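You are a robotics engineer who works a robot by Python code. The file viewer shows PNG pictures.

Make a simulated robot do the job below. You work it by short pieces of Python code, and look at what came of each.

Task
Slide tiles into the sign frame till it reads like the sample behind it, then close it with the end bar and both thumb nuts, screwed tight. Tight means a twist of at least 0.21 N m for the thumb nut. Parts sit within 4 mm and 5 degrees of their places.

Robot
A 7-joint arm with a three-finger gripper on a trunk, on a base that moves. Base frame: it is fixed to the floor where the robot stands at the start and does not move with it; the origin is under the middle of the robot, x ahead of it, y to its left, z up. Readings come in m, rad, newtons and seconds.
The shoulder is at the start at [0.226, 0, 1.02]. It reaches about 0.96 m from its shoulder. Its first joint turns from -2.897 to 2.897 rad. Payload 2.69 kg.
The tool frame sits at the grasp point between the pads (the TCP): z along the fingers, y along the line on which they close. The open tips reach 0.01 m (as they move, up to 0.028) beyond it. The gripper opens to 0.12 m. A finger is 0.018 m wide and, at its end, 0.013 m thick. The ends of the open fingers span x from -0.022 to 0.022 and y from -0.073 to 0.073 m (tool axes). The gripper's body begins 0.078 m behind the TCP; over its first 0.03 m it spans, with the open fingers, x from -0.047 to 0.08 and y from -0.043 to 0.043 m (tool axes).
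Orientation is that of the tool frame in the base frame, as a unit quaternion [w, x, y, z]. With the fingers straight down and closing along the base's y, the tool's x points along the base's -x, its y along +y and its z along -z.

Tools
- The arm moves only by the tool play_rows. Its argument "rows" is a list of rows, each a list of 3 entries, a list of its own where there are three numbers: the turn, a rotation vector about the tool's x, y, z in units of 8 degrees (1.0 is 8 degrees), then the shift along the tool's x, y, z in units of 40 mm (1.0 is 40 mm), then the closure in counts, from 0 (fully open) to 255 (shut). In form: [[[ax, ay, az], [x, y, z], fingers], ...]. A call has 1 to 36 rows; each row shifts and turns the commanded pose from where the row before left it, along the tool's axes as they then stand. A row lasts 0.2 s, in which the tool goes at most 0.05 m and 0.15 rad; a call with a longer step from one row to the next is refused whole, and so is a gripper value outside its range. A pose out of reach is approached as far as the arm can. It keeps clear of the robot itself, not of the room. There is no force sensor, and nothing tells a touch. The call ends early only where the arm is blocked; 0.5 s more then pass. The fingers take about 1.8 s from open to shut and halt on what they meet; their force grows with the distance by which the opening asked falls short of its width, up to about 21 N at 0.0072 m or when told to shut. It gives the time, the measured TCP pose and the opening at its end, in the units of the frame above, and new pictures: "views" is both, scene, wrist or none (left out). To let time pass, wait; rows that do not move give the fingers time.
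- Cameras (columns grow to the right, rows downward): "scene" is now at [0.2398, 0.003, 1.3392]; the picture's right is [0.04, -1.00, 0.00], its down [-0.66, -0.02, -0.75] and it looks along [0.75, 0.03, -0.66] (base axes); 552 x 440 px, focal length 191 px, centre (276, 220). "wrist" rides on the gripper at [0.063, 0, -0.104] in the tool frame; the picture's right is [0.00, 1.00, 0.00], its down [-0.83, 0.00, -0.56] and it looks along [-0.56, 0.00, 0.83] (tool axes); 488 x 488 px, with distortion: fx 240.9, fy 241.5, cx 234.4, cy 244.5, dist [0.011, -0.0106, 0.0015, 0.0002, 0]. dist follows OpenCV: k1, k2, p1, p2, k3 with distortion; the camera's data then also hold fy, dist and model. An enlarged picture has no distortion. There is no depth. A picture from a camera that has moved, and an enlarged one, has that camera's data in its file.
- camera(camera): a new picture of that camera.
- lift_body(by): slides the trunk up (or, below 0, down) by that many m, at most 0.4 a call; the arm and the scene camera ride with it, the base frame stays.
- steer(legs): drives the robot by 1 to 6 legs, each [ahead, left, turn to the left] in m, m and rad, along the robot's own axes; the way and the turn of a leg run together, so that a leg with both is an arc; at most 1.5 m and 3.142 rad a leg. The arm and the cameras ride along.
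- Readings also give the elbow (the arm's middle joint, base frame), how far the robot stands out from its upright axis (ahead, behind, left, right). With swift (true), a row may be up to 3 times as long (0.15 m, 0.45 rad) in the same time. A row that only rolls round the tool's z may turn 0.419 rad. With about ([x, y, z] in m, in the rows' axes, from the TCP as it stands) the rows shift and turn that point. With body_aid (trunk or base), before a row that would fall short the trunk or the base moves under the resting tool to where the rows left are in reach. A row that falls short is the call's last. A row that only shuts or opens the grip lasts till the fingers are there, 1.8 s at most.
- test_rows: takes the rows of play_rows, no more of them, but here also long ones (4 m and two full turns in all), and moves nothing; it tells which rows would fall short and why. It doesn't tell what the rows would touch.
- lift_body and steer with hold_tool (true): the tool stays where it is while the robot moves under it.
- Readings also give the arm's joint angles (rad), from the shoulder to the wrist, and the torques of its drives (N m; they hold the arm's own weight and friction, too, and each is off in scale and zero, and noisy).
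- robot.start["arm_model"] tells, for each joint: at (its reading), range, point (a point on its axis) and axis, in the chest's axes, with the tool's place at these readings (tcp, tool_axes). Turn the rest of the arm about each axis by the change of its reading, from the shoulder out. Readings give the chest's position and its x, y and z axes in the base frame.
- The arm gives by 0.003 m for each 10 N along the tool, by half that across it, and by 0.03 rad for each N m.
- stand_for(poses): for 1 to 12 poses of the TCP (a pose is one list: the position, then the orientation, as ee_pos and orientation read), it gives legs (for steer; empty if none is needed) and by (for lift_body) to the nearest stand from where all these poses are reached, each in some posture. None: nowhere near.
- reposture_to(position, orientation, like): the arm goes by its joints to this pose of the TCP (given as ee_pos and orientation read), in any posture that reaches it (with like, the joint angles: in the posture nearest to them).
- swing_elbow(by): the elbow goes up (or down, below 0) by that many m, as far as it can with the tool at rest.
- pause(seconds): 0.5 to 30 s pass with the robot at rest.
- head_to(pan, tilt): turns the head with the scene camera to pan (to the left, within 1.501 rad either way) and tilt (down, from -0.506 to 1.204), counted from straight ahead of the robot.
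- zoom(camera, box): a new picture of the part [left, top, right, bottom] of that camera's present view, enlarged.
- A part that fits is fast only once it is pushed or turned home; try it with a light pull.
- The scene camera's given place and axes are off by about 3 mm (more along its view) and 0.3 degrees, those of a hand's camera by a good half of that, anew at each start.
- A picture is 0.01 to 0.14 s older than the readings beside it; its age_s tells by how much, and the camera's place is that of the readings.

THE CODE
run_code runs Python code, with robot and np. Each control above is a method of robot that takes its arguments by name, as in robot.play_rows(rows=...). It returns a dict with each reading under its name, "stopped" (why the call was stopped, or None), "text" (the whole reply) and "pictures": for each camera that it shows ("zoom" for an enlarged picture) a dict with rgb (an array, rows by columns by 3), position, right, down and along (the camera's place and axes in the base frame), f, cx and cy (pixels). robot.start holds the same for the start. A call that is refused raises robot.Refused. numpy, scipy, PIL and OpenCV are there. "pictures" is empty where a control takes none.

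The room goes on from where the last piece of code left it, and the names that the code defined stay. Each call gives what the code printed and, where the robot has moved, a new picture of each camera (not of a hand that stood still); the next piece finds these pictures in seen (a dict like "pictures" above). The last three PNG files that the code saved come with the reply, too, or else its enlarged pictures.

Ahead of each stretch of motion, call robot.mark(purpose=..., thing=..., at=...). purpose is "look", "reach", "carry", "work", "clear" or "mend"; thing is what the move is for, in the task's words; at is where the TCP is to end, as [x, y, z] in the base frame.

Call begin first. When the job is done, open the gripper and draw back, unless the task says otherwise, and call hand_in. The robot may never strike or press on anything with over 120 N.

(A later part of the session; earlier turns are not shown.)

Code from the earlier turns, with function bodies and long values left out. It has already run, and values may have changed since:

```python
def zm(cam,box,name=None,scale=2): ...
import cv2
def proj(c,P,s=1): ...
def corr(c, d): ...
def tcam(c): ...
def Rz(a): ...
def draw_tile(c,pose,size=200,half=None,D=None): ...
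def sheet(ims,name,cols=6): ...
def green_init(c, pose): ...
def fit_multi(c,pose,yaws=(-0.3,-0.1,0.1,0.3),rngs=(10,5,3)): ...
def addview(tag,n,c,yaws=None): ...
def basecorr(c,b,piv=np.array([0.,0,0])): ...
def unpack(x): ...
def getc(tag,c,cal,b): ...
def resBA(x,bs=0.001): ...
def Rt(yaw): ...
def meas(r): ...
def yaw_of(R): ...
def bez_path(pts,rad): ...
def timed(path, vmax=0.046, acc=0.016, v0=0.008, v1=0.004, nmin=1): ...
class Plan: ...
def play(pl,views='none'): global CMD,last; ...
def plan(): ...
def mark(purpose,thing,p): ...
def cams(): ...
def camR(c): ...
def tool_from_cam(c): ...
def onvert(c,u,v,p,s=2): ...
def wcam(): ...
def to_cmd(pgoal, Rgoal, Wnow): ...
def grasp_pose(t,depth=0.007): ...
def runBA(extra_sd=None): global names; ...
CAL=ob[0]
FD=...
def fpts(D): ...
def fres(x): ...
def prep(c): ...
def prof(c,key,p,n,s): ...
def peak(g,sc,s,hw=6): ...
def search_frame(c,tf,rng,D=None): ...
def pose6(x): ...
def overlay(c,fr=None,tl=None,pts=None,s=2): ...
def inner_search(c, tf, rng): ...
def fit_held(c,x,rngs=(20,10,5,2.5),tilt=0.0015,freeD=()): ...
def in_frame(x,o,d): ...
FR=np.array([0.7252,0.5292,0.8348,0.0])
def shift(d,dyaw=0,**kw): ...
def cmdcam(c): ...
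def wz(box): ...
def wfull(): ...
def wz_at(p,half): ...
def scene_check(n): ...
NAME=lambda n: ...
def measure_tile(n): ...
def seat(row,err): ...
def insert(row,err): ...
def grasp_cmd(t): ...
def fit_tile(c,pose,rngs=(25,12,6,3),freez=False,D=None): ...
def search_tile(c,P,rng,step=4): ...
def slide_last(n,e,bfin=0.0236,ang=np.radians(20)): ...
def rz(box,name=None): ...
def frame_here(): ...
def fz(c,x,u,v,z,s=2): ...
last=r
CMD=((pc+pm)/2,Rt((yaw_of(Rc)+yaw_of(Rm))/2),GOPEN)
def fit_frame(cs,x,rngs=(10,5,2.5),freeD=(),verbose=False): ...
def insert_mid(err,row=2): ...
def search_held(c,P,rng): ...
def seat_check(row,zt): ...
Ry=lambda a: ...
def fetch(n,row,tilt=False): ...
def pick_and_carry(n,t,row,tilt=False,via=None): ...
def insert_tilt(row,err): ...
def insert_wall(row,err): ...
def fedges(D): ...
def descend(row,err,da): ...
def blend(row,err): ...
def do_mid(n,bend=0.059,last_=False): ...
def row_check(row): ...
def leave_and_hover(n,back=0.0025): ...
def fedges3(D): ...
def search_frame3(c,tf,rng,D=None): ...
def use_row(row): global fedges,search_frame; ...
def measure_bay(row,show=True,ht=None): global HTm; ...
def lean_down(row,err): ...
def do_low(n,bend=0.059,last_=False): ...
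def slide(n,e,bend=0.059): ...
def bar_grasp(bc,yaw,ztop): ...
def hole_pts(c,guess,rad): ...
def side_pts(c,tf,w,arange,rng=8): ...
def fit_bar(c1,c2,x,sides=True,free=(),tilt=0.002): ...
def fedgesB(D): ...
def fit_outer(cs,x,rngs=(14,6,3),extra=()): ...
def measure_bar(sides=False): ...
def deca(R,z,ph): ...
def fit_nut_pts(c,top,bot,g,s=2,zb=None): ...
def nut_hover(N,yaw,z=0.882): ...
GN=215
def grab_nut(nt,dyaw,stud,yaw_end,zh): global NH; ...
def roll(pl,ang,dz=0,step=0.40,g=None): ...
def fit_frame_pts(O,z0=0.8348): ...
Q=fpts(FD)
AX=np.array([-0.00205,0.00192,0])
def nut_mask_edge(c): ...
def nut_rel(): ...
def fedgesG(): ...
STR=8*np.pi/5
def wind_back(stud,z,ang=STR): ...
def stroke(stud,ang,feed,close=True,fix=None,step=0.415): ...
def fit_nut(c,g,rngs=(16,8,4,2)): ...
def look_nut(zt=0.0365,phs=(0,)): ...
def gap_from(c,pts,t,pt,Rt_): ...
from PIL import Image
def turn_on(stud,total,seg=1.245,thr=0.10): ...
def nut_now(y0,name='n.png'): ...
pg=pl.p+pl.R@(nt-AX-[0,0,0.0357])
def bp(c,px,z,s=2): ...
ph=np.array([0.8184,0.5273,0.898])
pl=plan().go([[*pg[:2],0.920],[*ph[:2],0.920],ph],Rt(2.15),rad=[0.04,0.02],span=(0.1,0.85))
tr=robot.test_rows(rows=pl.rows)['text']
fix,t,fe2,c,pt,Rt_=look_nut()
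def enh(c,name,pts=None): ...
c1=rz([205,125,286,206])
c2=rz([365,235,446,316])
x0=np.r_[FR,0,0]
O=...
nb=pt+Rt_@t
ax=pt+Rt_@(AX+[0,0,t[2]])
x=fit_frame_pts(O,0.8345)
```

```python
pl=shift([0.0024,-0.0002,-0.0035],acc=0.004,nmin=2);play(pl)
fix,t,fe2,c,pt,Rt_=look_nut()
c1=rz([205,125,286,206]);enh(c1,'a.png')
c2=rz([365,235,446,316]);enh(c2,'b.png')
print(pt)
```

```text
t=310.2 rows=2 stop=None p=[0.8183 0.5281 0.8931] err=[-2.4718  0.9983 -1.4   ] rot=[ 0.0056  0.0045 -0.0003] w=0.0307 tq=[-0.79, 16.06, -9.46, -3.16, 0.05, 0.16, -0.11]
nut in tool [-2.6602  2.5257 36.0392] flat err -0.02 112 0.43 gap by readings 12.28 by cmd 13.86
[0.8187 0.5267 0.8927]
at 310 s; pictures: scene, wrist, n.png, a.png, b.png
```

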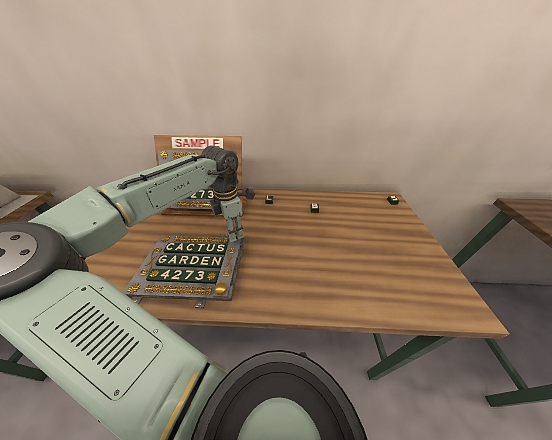

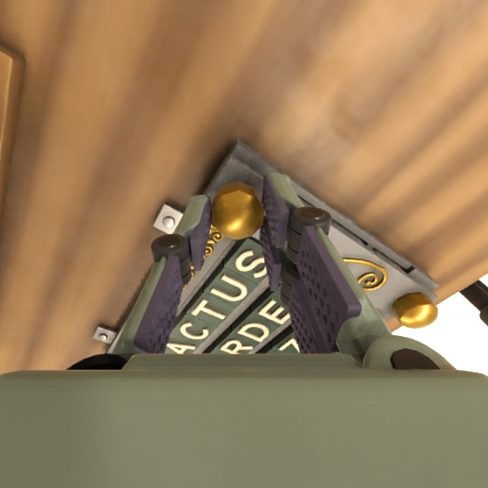

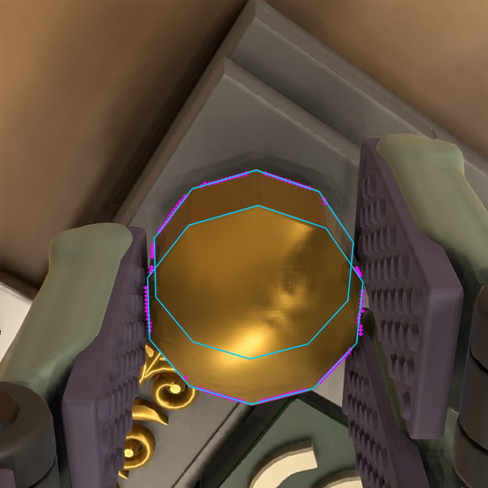

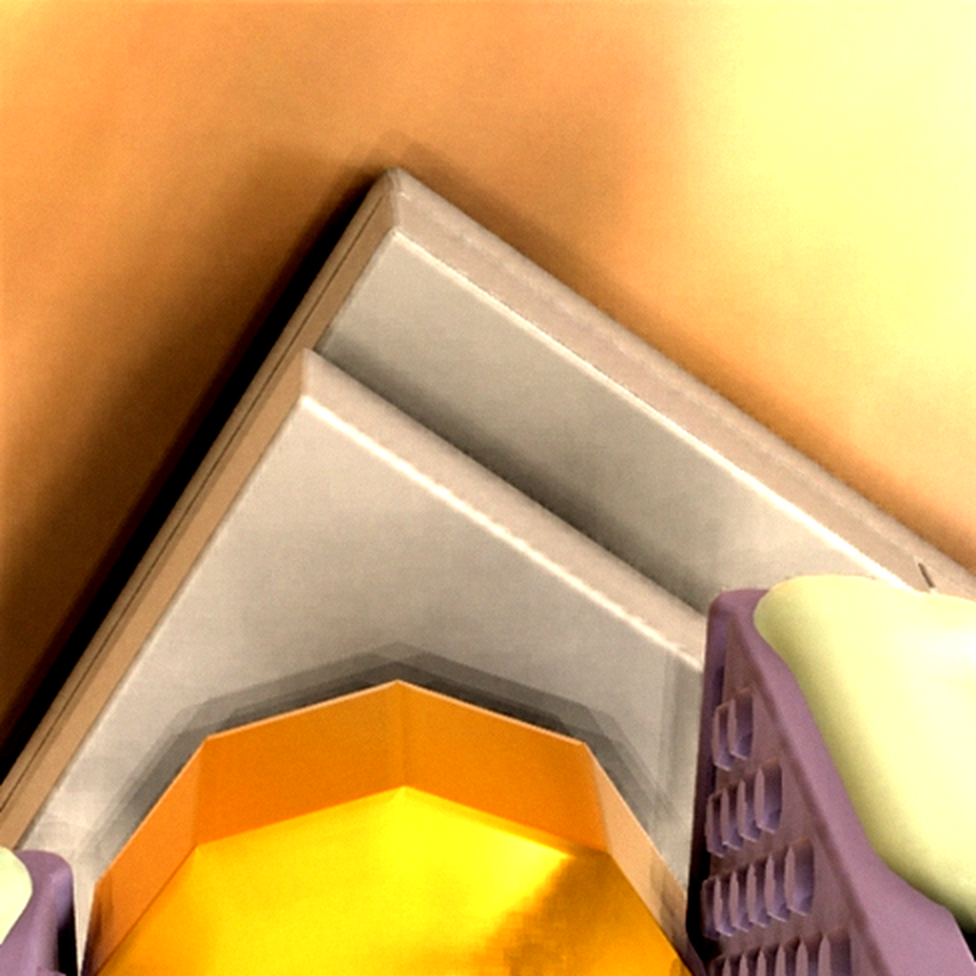

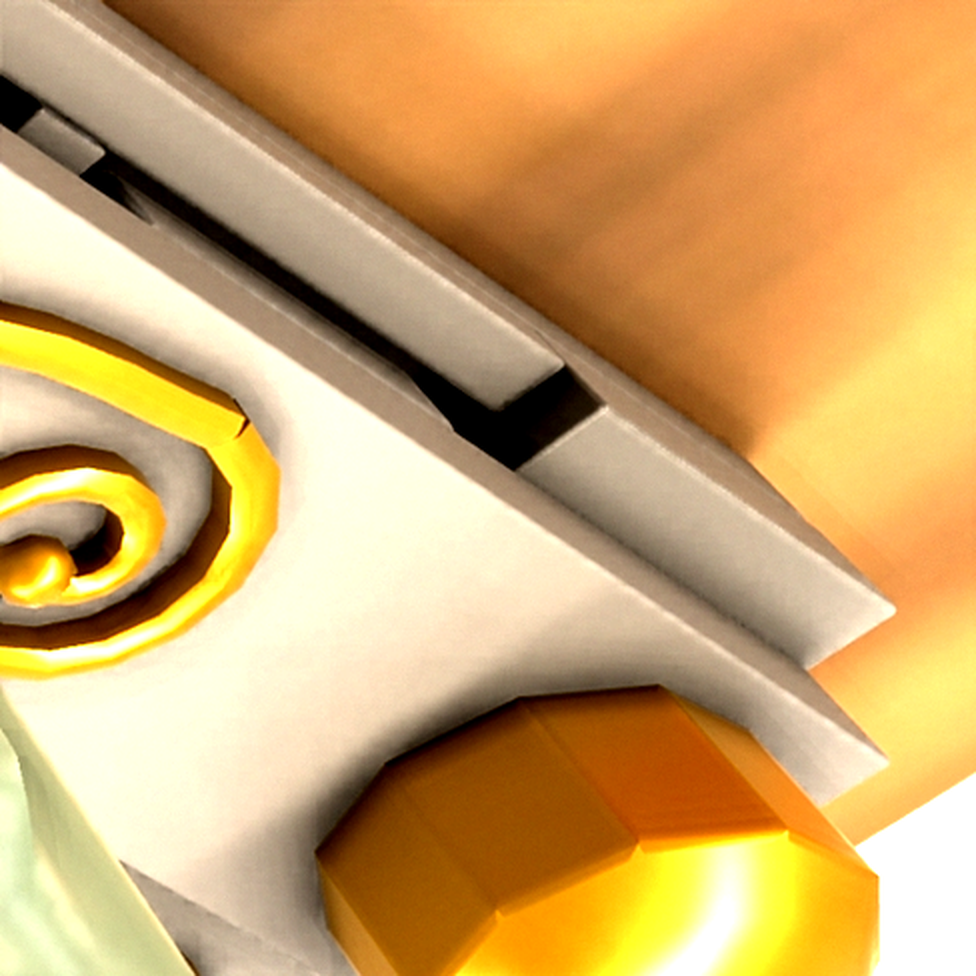

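```python
O=[(c1,Q['A2'],(396,228),2),(c1,(FD['H'],FD['be'],-0.0173),(397,166),4),(c2,Q['B'],(608,406),3),(c2,Q['A'],(898,609),3),(c2,(-FD['H'],FD['be'],-0.0173),(744,454),6)]
x=fit_frame_pts(O,0.8345)
nb=pt+Rt_@t;ax=pt+Rt_@(AX+[0,0,t[2]])
print('nut vs stud tip',(in_frame(x,nb,nb)[0]-Q['S2'])*1000,'axis vs tip',(in_frame(x,ax,ax)[0]-Q['S2'])*1000)
print(CMD)
```

```text
frame [0.7207 0.527  0.8347 0.     0.     0.0007] [ 0.6  0.4 -1.2 -0.8 -0.1 -0.2 -0.2 -0.2  0.6  0.9]
nut vs stud tip [-0.8685  0.7051 -0.3218] axis vs tip [-0.0277  0.5255 -0.3271]
(array([0.8208, 0.5271, 0.8945]), array([[ 0.5474, -0.8369, -0.    ],
       [-0.8369, -0.5474,  0.    ],
       [ 0.    ,  0.    , -1.    ]]), 215)
at 310 s; pictures: none, as the robot has not moved
```

```python
pl=shift([0.0005,-0.0006,-0.0042],acc=0.004,nmin=2);play(pl)
fix,t,fe2,c,pt,Rt_=look_nut()
c1=rz([205,125,286,206]);enh(c1,'a.png')
c2=rz([372,240,453,321]);enh(c2,'b.png')
print(pt)
```

```text
t=311.1 rows=2 stop=None p=[0.8195 0.5267 0.8881] err=[-1.7929  0.2344 -2.2   ] rot=[ 0.0062  0.0064 -0.0003] w=0.0307 tq=[-1.07, 15.97, -9.46, -2.67, -0.09, 0.13, -0.06]
nut in tool [-2.6842  2.5447 36.0413] flat err -0.025 115 0.28 gap by readings 8.16 by cmd 9.66
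[0.8196 0.5266 0.8895]
at 311 s; pictures: scene, wrist, n.png, a.png, b.png
```

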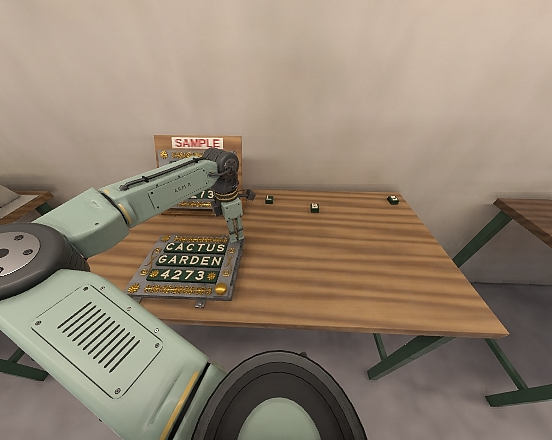

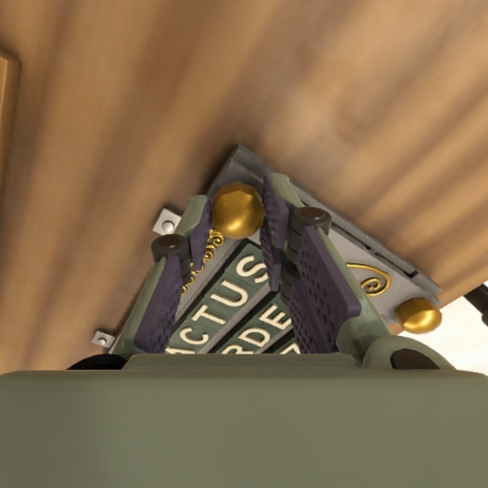

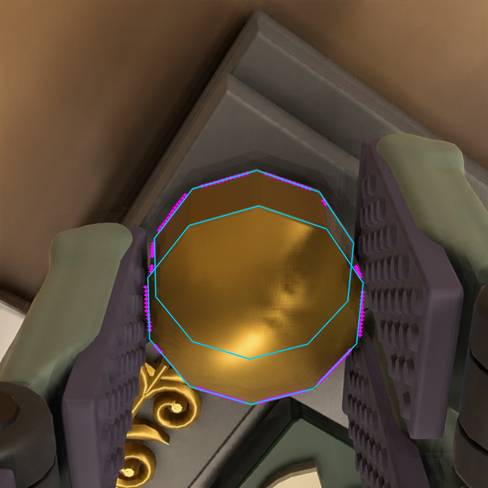

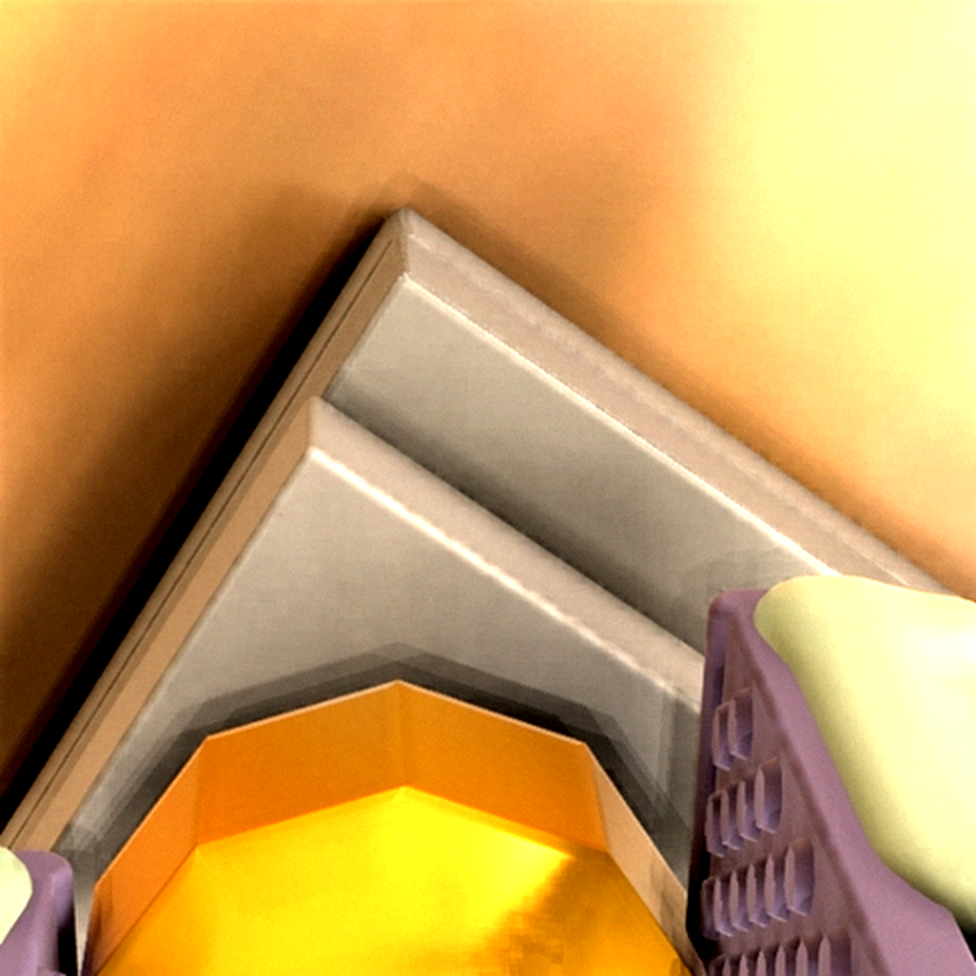

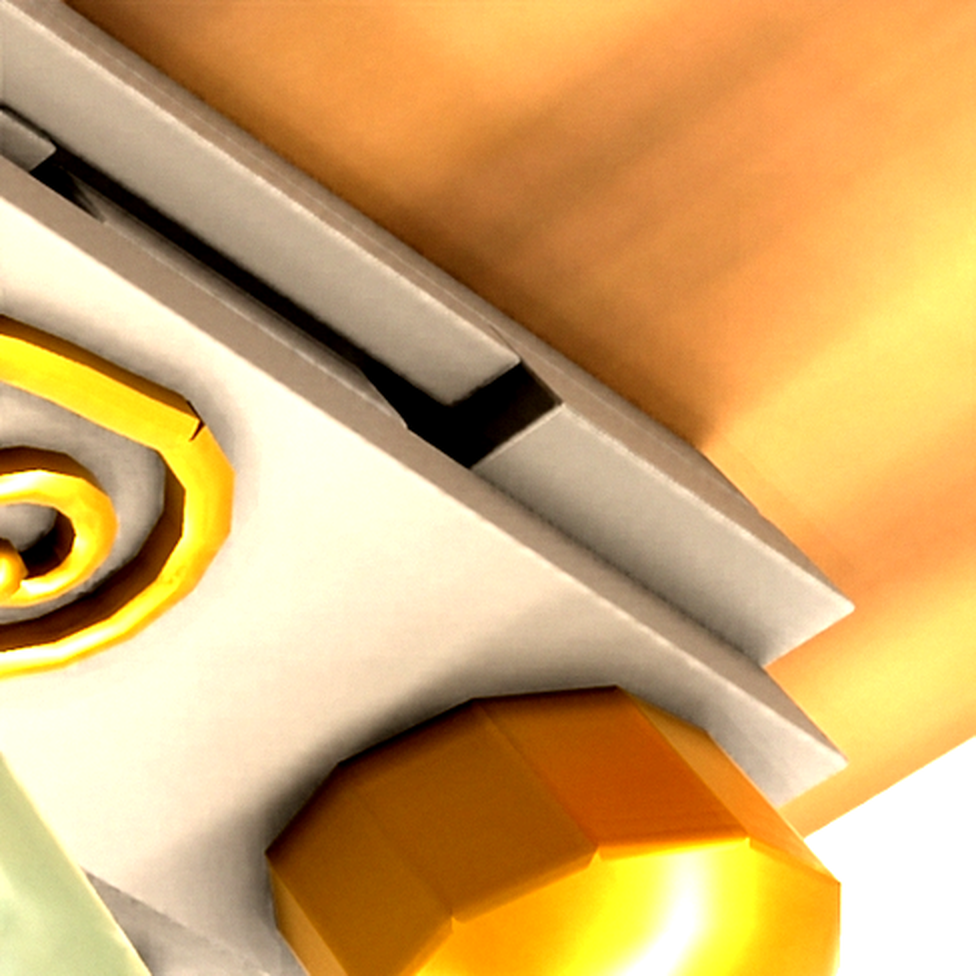

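```python
O=[(c1,Q['A2'],(404,272),2),(c1,(FD['H'],FD['be'],-0.0173),(405,206),4),(c2,Q['B'],(563,403),3),(c2,Q['A'],(857,607),3),(c2,(-FD['H'],FD['be'],-0.0173),(698,450),6)]
x=fit_frame_pts(O,0.8345)
nb=pt+Rt_@t;ax=pt+Rt_@(AX+[0,0,t[2]])
print('nut vs stud tip',(in_frame(x,nb,nb)[0]-Q['S2'])*1000,'axis vs tip',(in_frame(x,ax,ax)[0]-Q['S2'])*1000)
print(CMD[0])
```

```text
frame [0.7206 0.5277 0.8365 0.0008 0.0002 0.0023] [ 0.6  0.6 -1.3 -1.2  0.2  0.  -0.5 -0.3  0.5  0.2]
nut vs stud tip [-0.0004 -0.064  -5.2323] axis vs tip [ 0.8695 -0.2531 -5.2383]
[0.8213 0.5265 0.8903]
at 311 s; pictures: none, as the robot has not moved
```

```python
ST2=[0.8203,0.5268]
mark('work','thumb nut',[*ST2,0.886])
pl=shift([-0.0002,0.0001,-0.0030],acc=0.004,nmin=2)
R0=pl.R.copy();p0=pl.p.copy();ang=5.35;n=13;d=np.array([ST2[0]-p0[0],ST2[1]-p0[1],0])
for i in range(1,n+1): f=i/n;pl.step(p0+d*min(1,f*ang/2.4)+[0,0,-0.0013*f],R0@Rz(ang*f),GN)
tr=robot.test_rows(rows=pl.rows)['text'];assert 'every row' in tr,tr
play(pl);print(last['joint angles'])
fix,t,fe2,c,pt,Rt_=look_nut()
_=zm('scene',[214,220,258,255],'z.png')
```

```text
t=314.6 rows=15 stop=None p=[0.8176 0.5276 0.8851] err=[-2.7368  0.7837 -0.9   ] rot=[ 0.007   0.0072 -0.0056] w=0.0307 tq=[0.08, 16.17, -10.27, -0.67, -0.59, 0.53, -0.03]
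[-1.241, 1.641, 1.36, 1.817, -1.689, -1.768, 2.616]
nut in tool [-2.6059  2.7192 36.306 ] flat err -0.005 109 0.21 gap by readings 4.38 by cmd 5.09
at 315 s; pictures: scene, wrist, n.png, z.png
```

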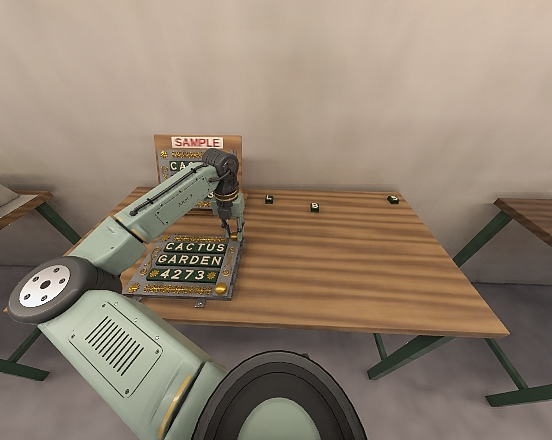

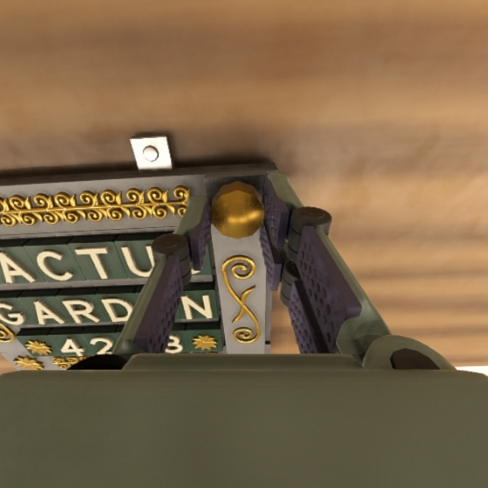

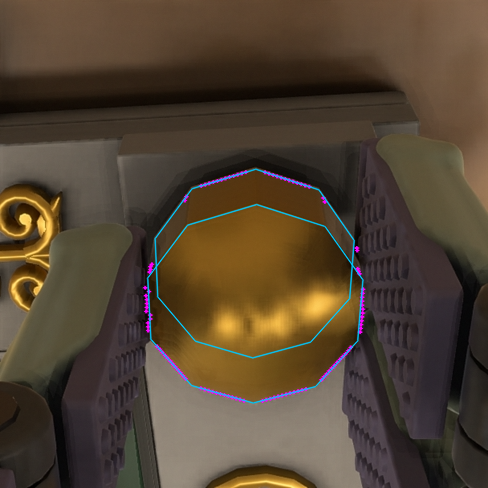

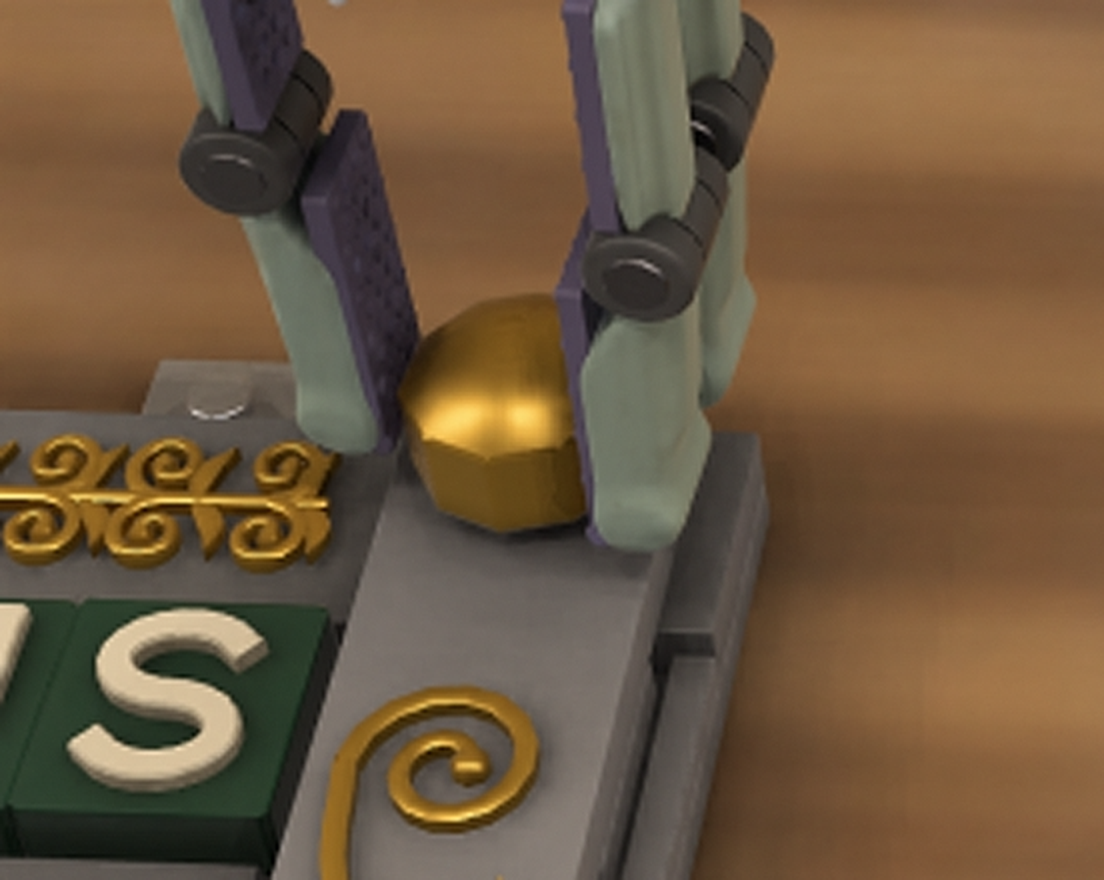

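```python
ST2=[0.8191,0.5271];BIAS=np.array([0.0008,-0.0003,0])
mark('work','thumb nut',[*ST2,0.885])
wind_back(ST2,0.8864)
fix,t,fe,c,pt,Rt_=look_nut()
print(fix*1000,last['joint angles'])
```

```text
t=318.0 rows=14 stop=None p=[0.8182 0.5274 0.8846] err=[-1.7253  0.5937 -1.8   ] rot=[0.0001 0.0089 0.0031] w=0.0408 tq=[-1.27, 15.87, -9.66, -3.16, -0.19, 0.05, -0.04]
nut in tool [-2.4353  2.8632 35.56  ] flat err -0.007 111 0.23 gap by readings 3.94 by cmd 6.24
[-1.0101  0.1326  0.0065] [-1.272, 1.906, 1.569, 1.815, -1.902, -1.496, -2.353]
at 318 s; pictures: scene, wrist, n.png
```

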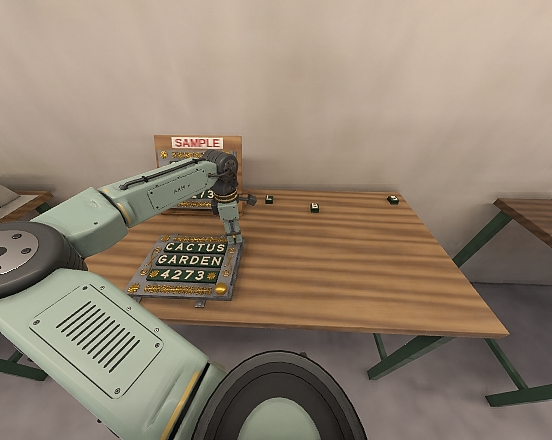

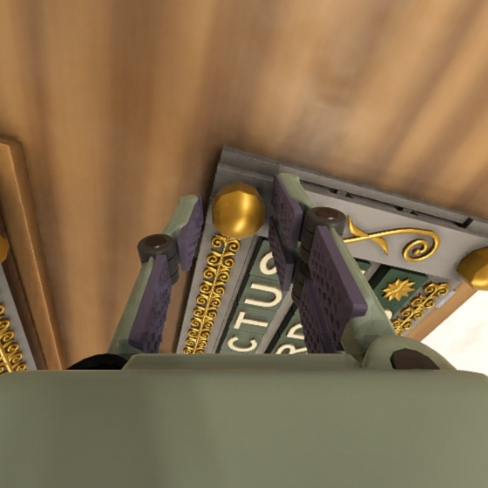

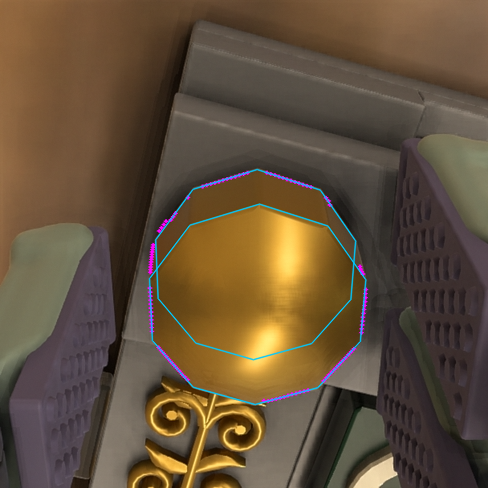

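```python
ST2=[0.8190,0.5271];BIAS=np.array([0.0001,-0.0002,0])
for k in range(2):
    mark('work','thumb nut',[*ST2,CMD[0][2]-0.0025])
    r=stroke(ST2,STR,0.00105)
    if r['stopped'] or r['joint torques'][-1]>0.1: break
    wind_back(ST2,CMD[0][2])
    fix,t,fe,c,pt,Rt_=look_nut()
    print(fix*1000,last['joint angles'])
    if abs(fe)>0.06 or np.linalg.norm(fix)>0.0018: break
```

```text
t=321.7 rows=14 stop=None p=[0.8186 0.5283 0.8829] err=[-0.429   1.2008 -2.45  ] rot=[ 0.005   0.0069 -0.0056] w=0.0305 tq=[0.16, 16.22, -10.28, 0.13, -0.54, 0.55, -0.08]
t=325.4 rows=14 stop=None p=[0.8188 0.5281 0.8827] err=[-0.3264  1.158  -2.65  ] rot=[ 0.0036  0.0071 -0.0011] w=0.041 tq=[-0.59, 16.59, -9.34, -3.19, -0.2, 0.0, -0.04]
nut in tool [-2.0114  2.0876 35.5177] flat err -0.01 111 0.18 gap by readings 3.56 by cmd 5.23
[-0.1523 -0.08    0.0009] [-1.271, 1.902, 1.571, 1.817, -1.895, -1.499, -2.353]
t=329.1 rows=14 stop=None p=[0.8183 0.528  0.8817] err=[-0.7284  0.8687 -2.6   ] rot=[0.0033 0.0046 0.0026] w=0.0306 tq=[-0.51, 17.59, -9.64, -0.75, 0.0, -0.07, -0.11]
t=332.6 rows=14 stop=None p=[0.8202 0.5274 0.8813] err=[ 1.0991  0.5352 -3.    ] rot=[-0.0027  0.0036  0.0046] w=0.0409 tq=[-0.85, 16.63, -9.08, -2.91, -0.15, 0.02, -0.04]
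nut in tool [-2.1842  1.9945 34.6706] flat err -0.009 110 0.19 gap by readings 1.55 by cmd 5.03
[-0.1066  0.1104  0.0004] [-1.276, 1.902, 1.571, 1.822, -1.895, -1.492, -2.36]
at 333 s; pictures: scene, wrist, n.png
```

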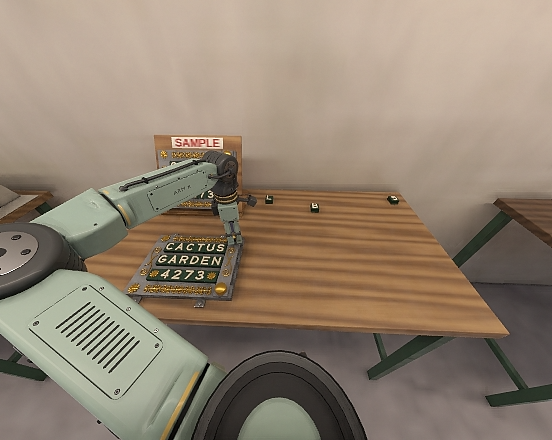

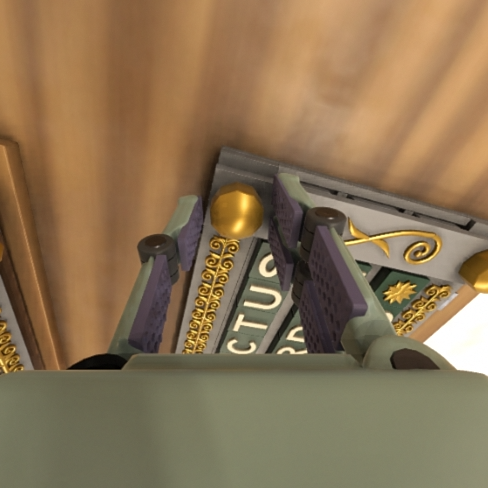

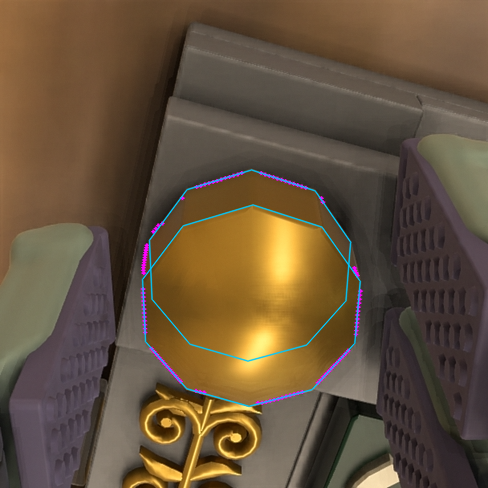

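```python
mark('work','thumb nut',[*ST2,0.881])
r=stroke(ST2,STR,0.0005)
if not r['stopped'] and r['joint torques'][-1]<0.1:
    wind_back(ST2,CMD[0][2])
    fix,t,fe,c,pt,Rt_=look_nut()
    print(fix*1000,last['joint angles'])
    enh(c,'a.png');c2=rz([400,190,488,278]);enh(c2,'b.png')
```

```text
t=336.3 rows=14 stop=None p=[0.8172 0.5298 0.8804] err=[-1.774   2.7144 -3.4   ] rot=[0.0027 0.0085 0.0006] w=0.0308 tq=[-0.37, 18.03, -12.29, -0.25, -0.73, 0.53, -0.07]
t=339.8 rows=14 stop=None p=[0.8181 0.528  0.8824] err=[-0.958   1.1253 -1.4   ] rot=[0.0018 0.008  0.0017] w=0.041 tq=[-1.24, 15.83, -9.64, -3.17, -0.06, 0.12, -0.01]
nut in tool [-2.3424  1.733  35.823 ] flat err 0.004 108 0.17 gap by readings 2.13 by cmd 3.38
[ 0.1069  0.3302 -0.0002] [-1.272, 1.904, 1.574, 1.824, -1.895, -1.491, -2.358]
at 340 s; pictures: scene, wrist, n.png, a.png, b.png
```

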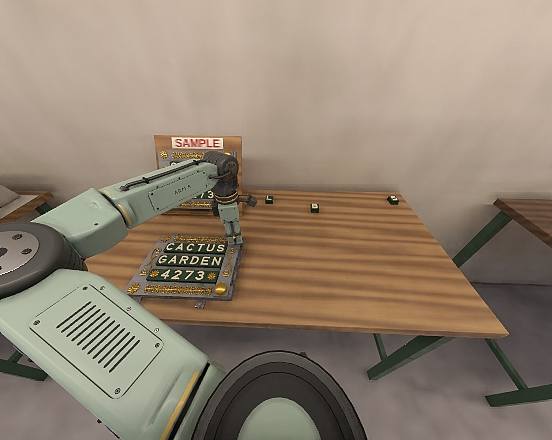

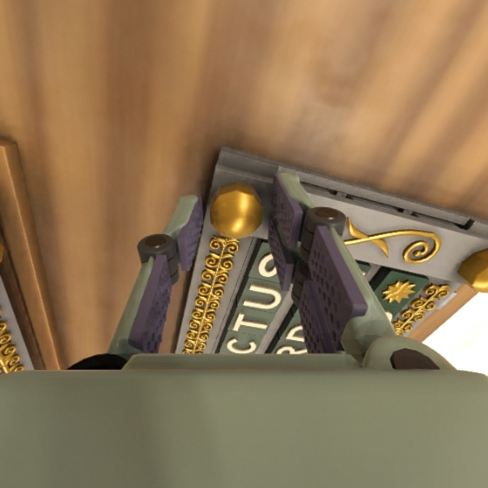

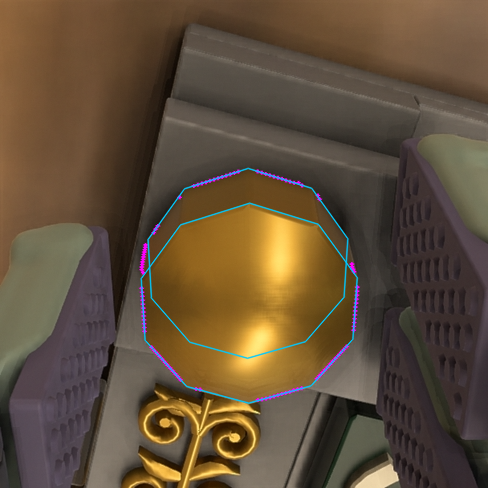

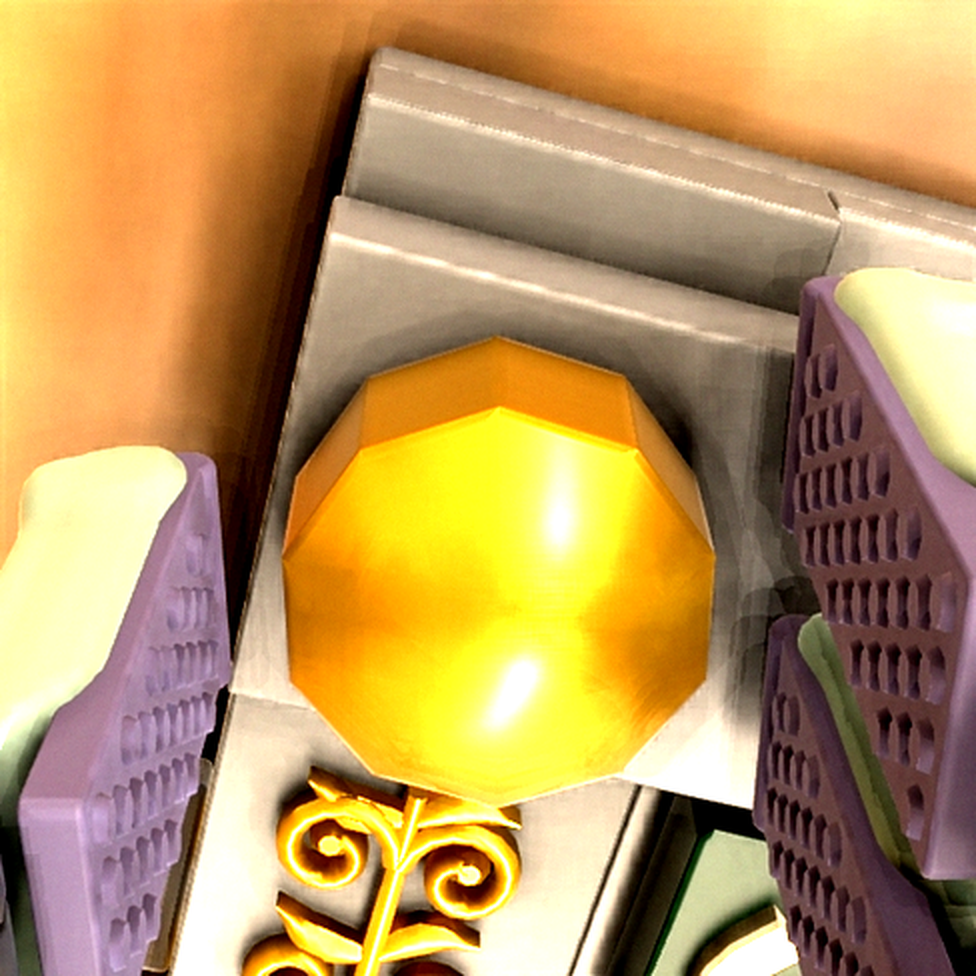

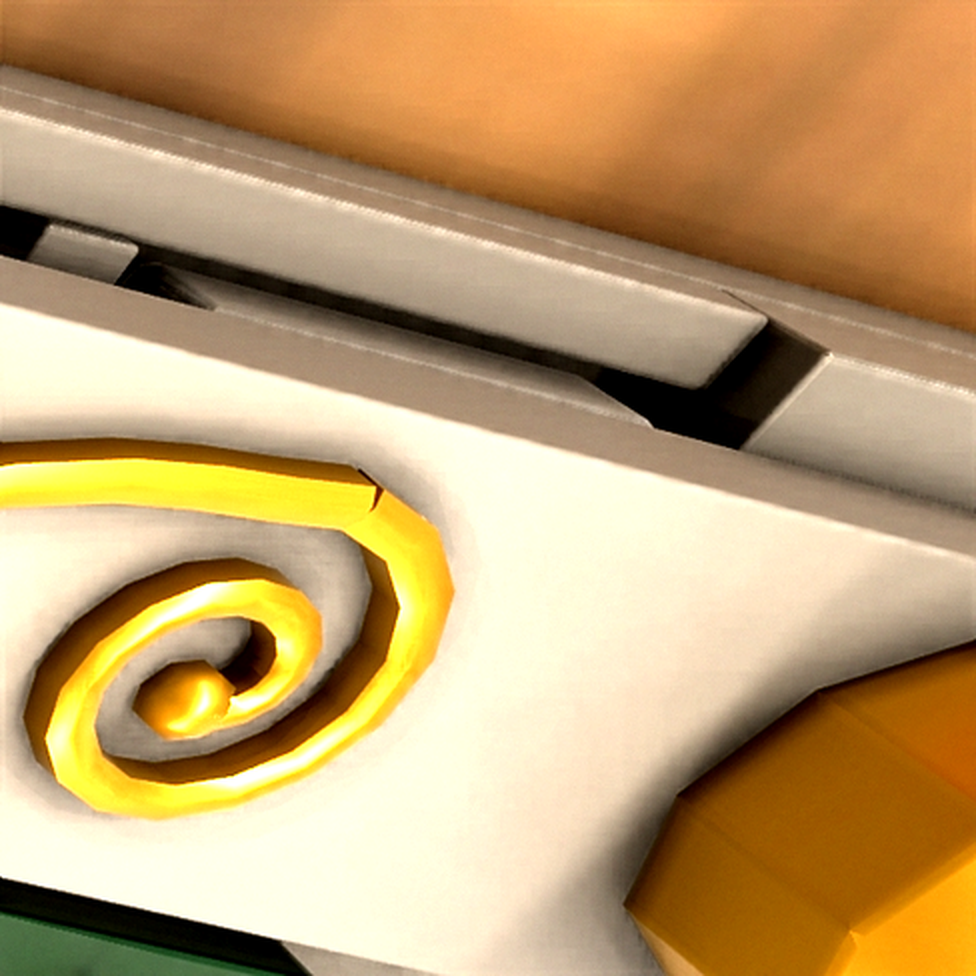

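```python
mark('work','thumb nut',[*ST2,0.8805])
r=stroke(ST2,STR,0.0009)
fix,t,fe,c,pt,Rt_=look_nut(phs=(0,0.2,-0.2,0.31))
if not r['stopped'] and r['joint torques'][-1]<0.06 and abs(fe)<0.05:
    wind_back(ST2,CMD[0][2])
    fix,t,fe,c,pt,Rt_=look_nut()
    print(fix*1000,last['joint angles'])
```

```text
t=343.5 rows=14 stop=None p=[0.8188 0.5286 0.8811] err=[-0.2227  1.4965 -1.8   ] rot=[-0.0009  0.0059  0.0046] w=0.0306 tq=[0.05, 16.58, -9.74, -0.02, -0.69, 0.17, 0.12]
nut in tool [-2.7156  2.5521 36.2309] flat err 0.119 106 0.19 gap by readings 0.29 by cmd 2.07
at 343 s; pictures: scene, wrist, n.png
```

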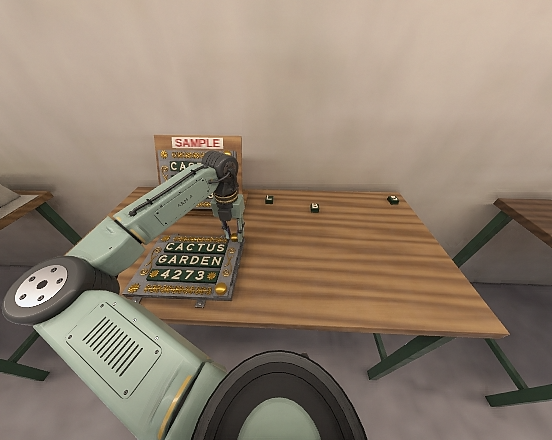

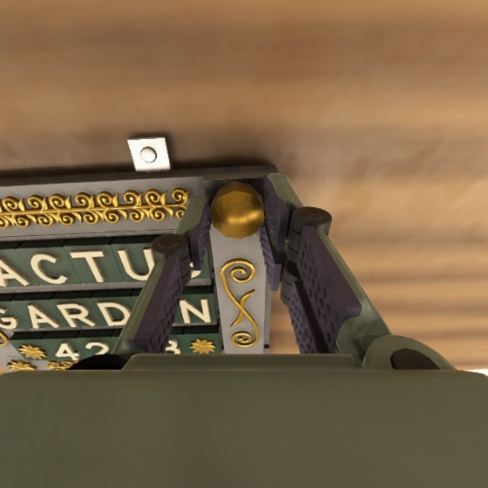

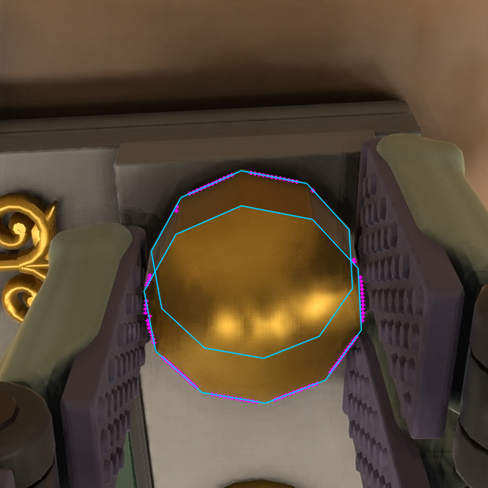

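```python
print(last['text'])
for a in (0.3,0.45,0.6,0.8):
    pl=roll(plan(),a,step=0.1);print(a,robot.test_rows(rows=pl.rows)['text'])
W=wcam();pt,Rt_=tool_from_cam(W);nb=pt+Rt_@t
YN=np.r_[nb,yaw_of(Rt_)+np.pi/10+fe];YN=nut_now(YN)
```

```text
time: 343.5
ee_pos: [0.9552, 0.1934, 0.8811]
orientation: [0.0, 0.977, -0.212, -0.003]
gripper_width: 0.0306
joint angles: [-1.25, 1.653, 1.382, 1.82, -1.7, -1.737, 2.611]
joint torques: [0.05, 16.58, -9.74, -0.02, -0.69, 0.17, 0.12]
elbow: [0.7228, 0.4609, 1.0535]
joints allow a turn about the tool's z of: [0.349, -5.411]
trunk travel left (down, up): [-0.596, 0.017]
robot x, y, heading: [0.26, 0.2876, -0.369]
stands out: [0.773, 0.306, 0.395, 0.306]
chest position: [0.3759, 0.2443, 1.0177]
chest axes: [[0.9335, -0.3587, 0.0], [0.3587, 0.9335, -0.0001], [0.0001, 0.0001, 1.0]]
head pan, tilt: [0.035, 0.726]
0.3 every row is in reach
0.45 every row is in reach
0.6 would fall short: row 5, 6 (row 5: joint 7 at its end (1 is at the shoulder); short by 0.001 m and 0.087 rad; another posture of the arm reaches the last pose; with body_aid the robot looks for a place from which the rows are in reach)
0.8 would fall short: row 5, 6, 7, 8 (row 5: joint 7 at its end (1 is at the shoulder); short by 0.001 m and 0.087 rad; another posture of the arm reaches the last pose; with body_aid the robot looks for a place from which the rows are in reach)
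nut [0.8167 0.5261 0.8449 3.52  ] 106 0.2 in tool [-2.7151  2.5493 36.2279] tool yaw 3.088 nut turned cw by 0.001
at 343 s; pictures: scene, wrist, n.png
```

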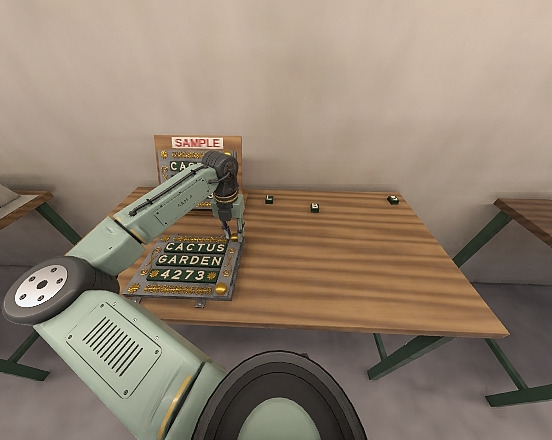

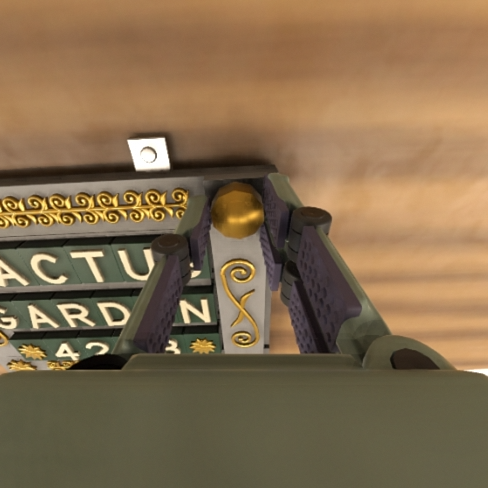

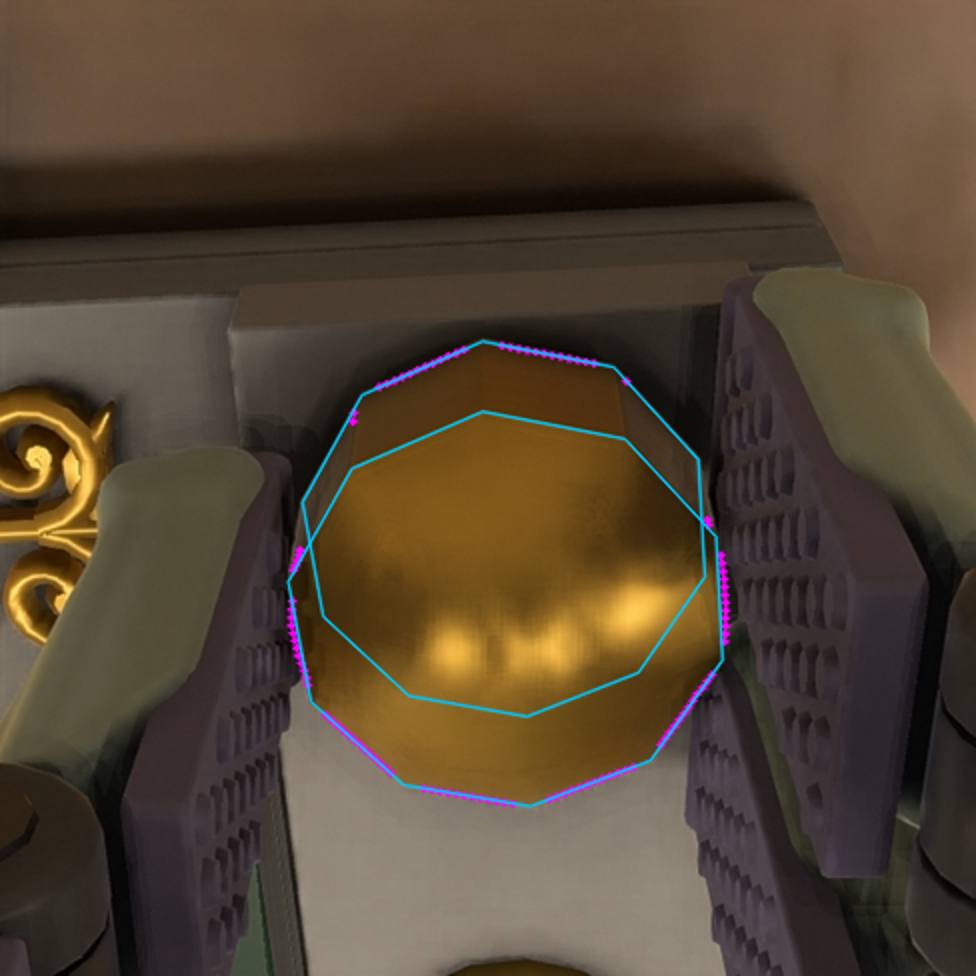

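```python
mark('work','thumb nut',[*ST2,0.8805])
stroke(ST2,0.33,0,close=False,step=0.11);print(last['joint angles'])
YN=nut_now(YN-[0,0,0,0.1])
```

```text
t=344.5 rows=3 stop=None p=[0.8196 0.5274 0.8796] err=[ 0.5675  0.3025 -3.3   ] rot=[-0.002   0.002   0.0102] w=0.0306 tq=[-2.34, 17.66, -9.0, -0.97, -0.08, -0.98, 0.33]
[-1.246, 1.634, 1.37, 1.822, -1.684, -1.751, 2.932]
nut [0.816  0.5271 0.8448 3.4118] 137 0.25 in tool [-3.6506  2.0261 36.3468] tool yaw 2.766 nut turned cw by 0.008
at 344 s; pictures: scene, wrist, n.png
```

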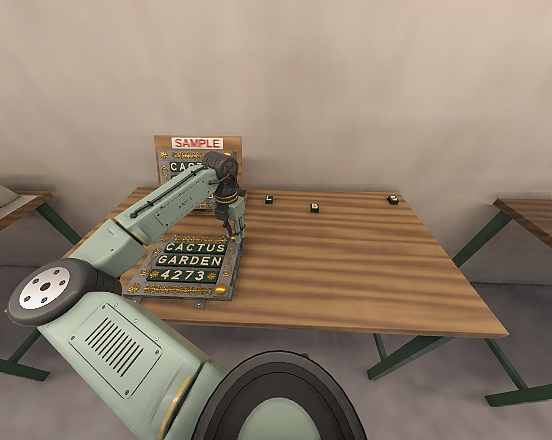

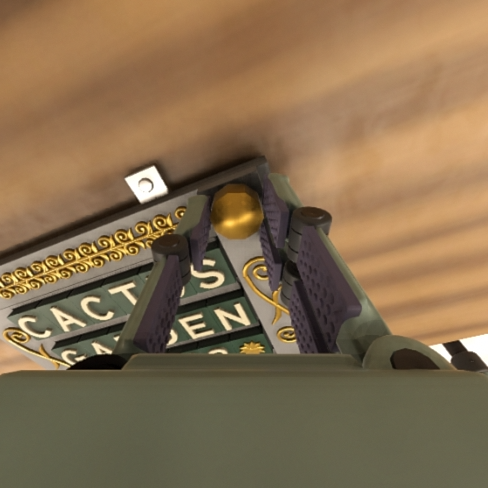

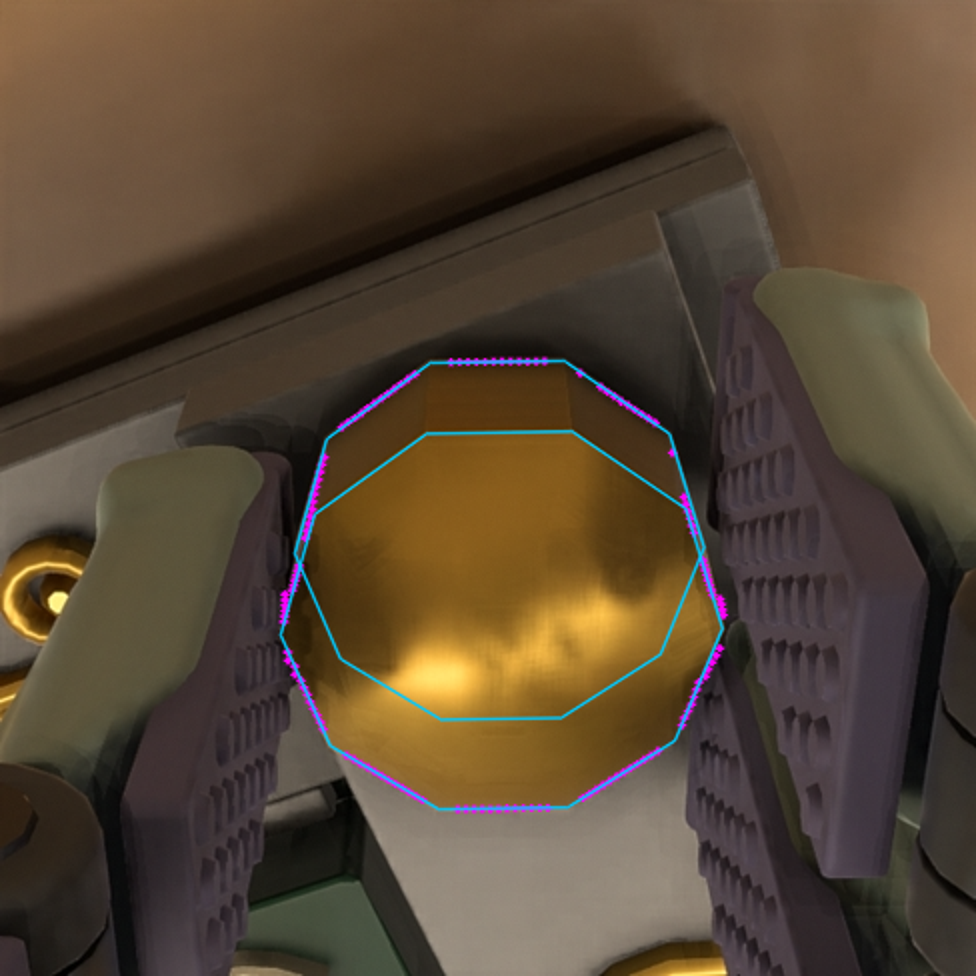

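```python
am=robot.start['arm_model'];print([j['range'] for j in am['joints']] if 'joints' in am else am)
pe=np.array([0.79,0.527,1.01])
mark('clear','thumb nut',pe)
pl=plan().grip(150)
pl.go([[*CMD[0][:2],0.94],pe],Rz(0.3)@pl.R,g=0,rad=0.03,span=(0.3,1),gat=0.3)
tr=robot.test_rows(rows=pl.rows)['text'];assert 'every row' in tr,tr
play(pl);print(last['joint angles'])
cs=corr(tcam(zm('scene',[112,215,252,327],'z.png')),CAL['s'])
Image.fromarray(robot.camera(camera='wrist')['pictures']['wrist']['rgb']).resize((976,976),Image.LANCZOS).save('w.png')
```

```text
{'at': [-1.98671, 1.89909, 0.943, 2.12441, -2.20767, -1.87902, -0.3475], 'range': [[-2.86234, 2.86234], [-1.15192, 2.16421], [-2.56563, 2.56563], [0.03491, 2.56563], [-2.86234, 2.86234], [-2.00713, 2.00713], [-3.00197, 3.00197]], 'point': [[0.1, 0.0, 0.1], [0.1, 0.0, 0.0], [0.0587, 0.0935, 0.0348], [-0.0089, 0.3171, 0.1357], [0.098, 0.3086, 0.1907], [0.3173, 0.2292, 0.2649], [0.3173, 0.2292, 0.1949]], 'axis': [[0.0, 0.0, -1.0], [0.9147, 0.4041, 0.0], [-0.3825, 0.8659, 0.3225], [0.4318, 0.4761, -0.7661], [0.8959, -0.3244, 0.3034], [-0.3404, -0.9403, 0.0001], [0.0, -0.0001, -1.0]], 'slides': [False, False, False, False, False, False, False], 'tcp': [0.3173, 0.2292, 0.0295], 'tool_axes': [[-1.0, -0.0002, 0.0], [-0.0002, 1.0, -0.0001], [0.0, -0.0001, -1.0]]}
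t=346.8 rows=7 stop=None p=[0.7886 0.528  1.0093] err=[-1.4027  1.0466 -0.7   ] rot=[-0.0003  0.002   0.002 ] w=0.1201 tq=[-0.82, 15.38, -8.84, -2.83, -0.03, 0.13, -0.07]
[-1.3, 1.876, 1.229, 1.765, -1.953, -1.833, 2.665]
at 347 s; pictures: scene, wrist, z.png, w.png
```

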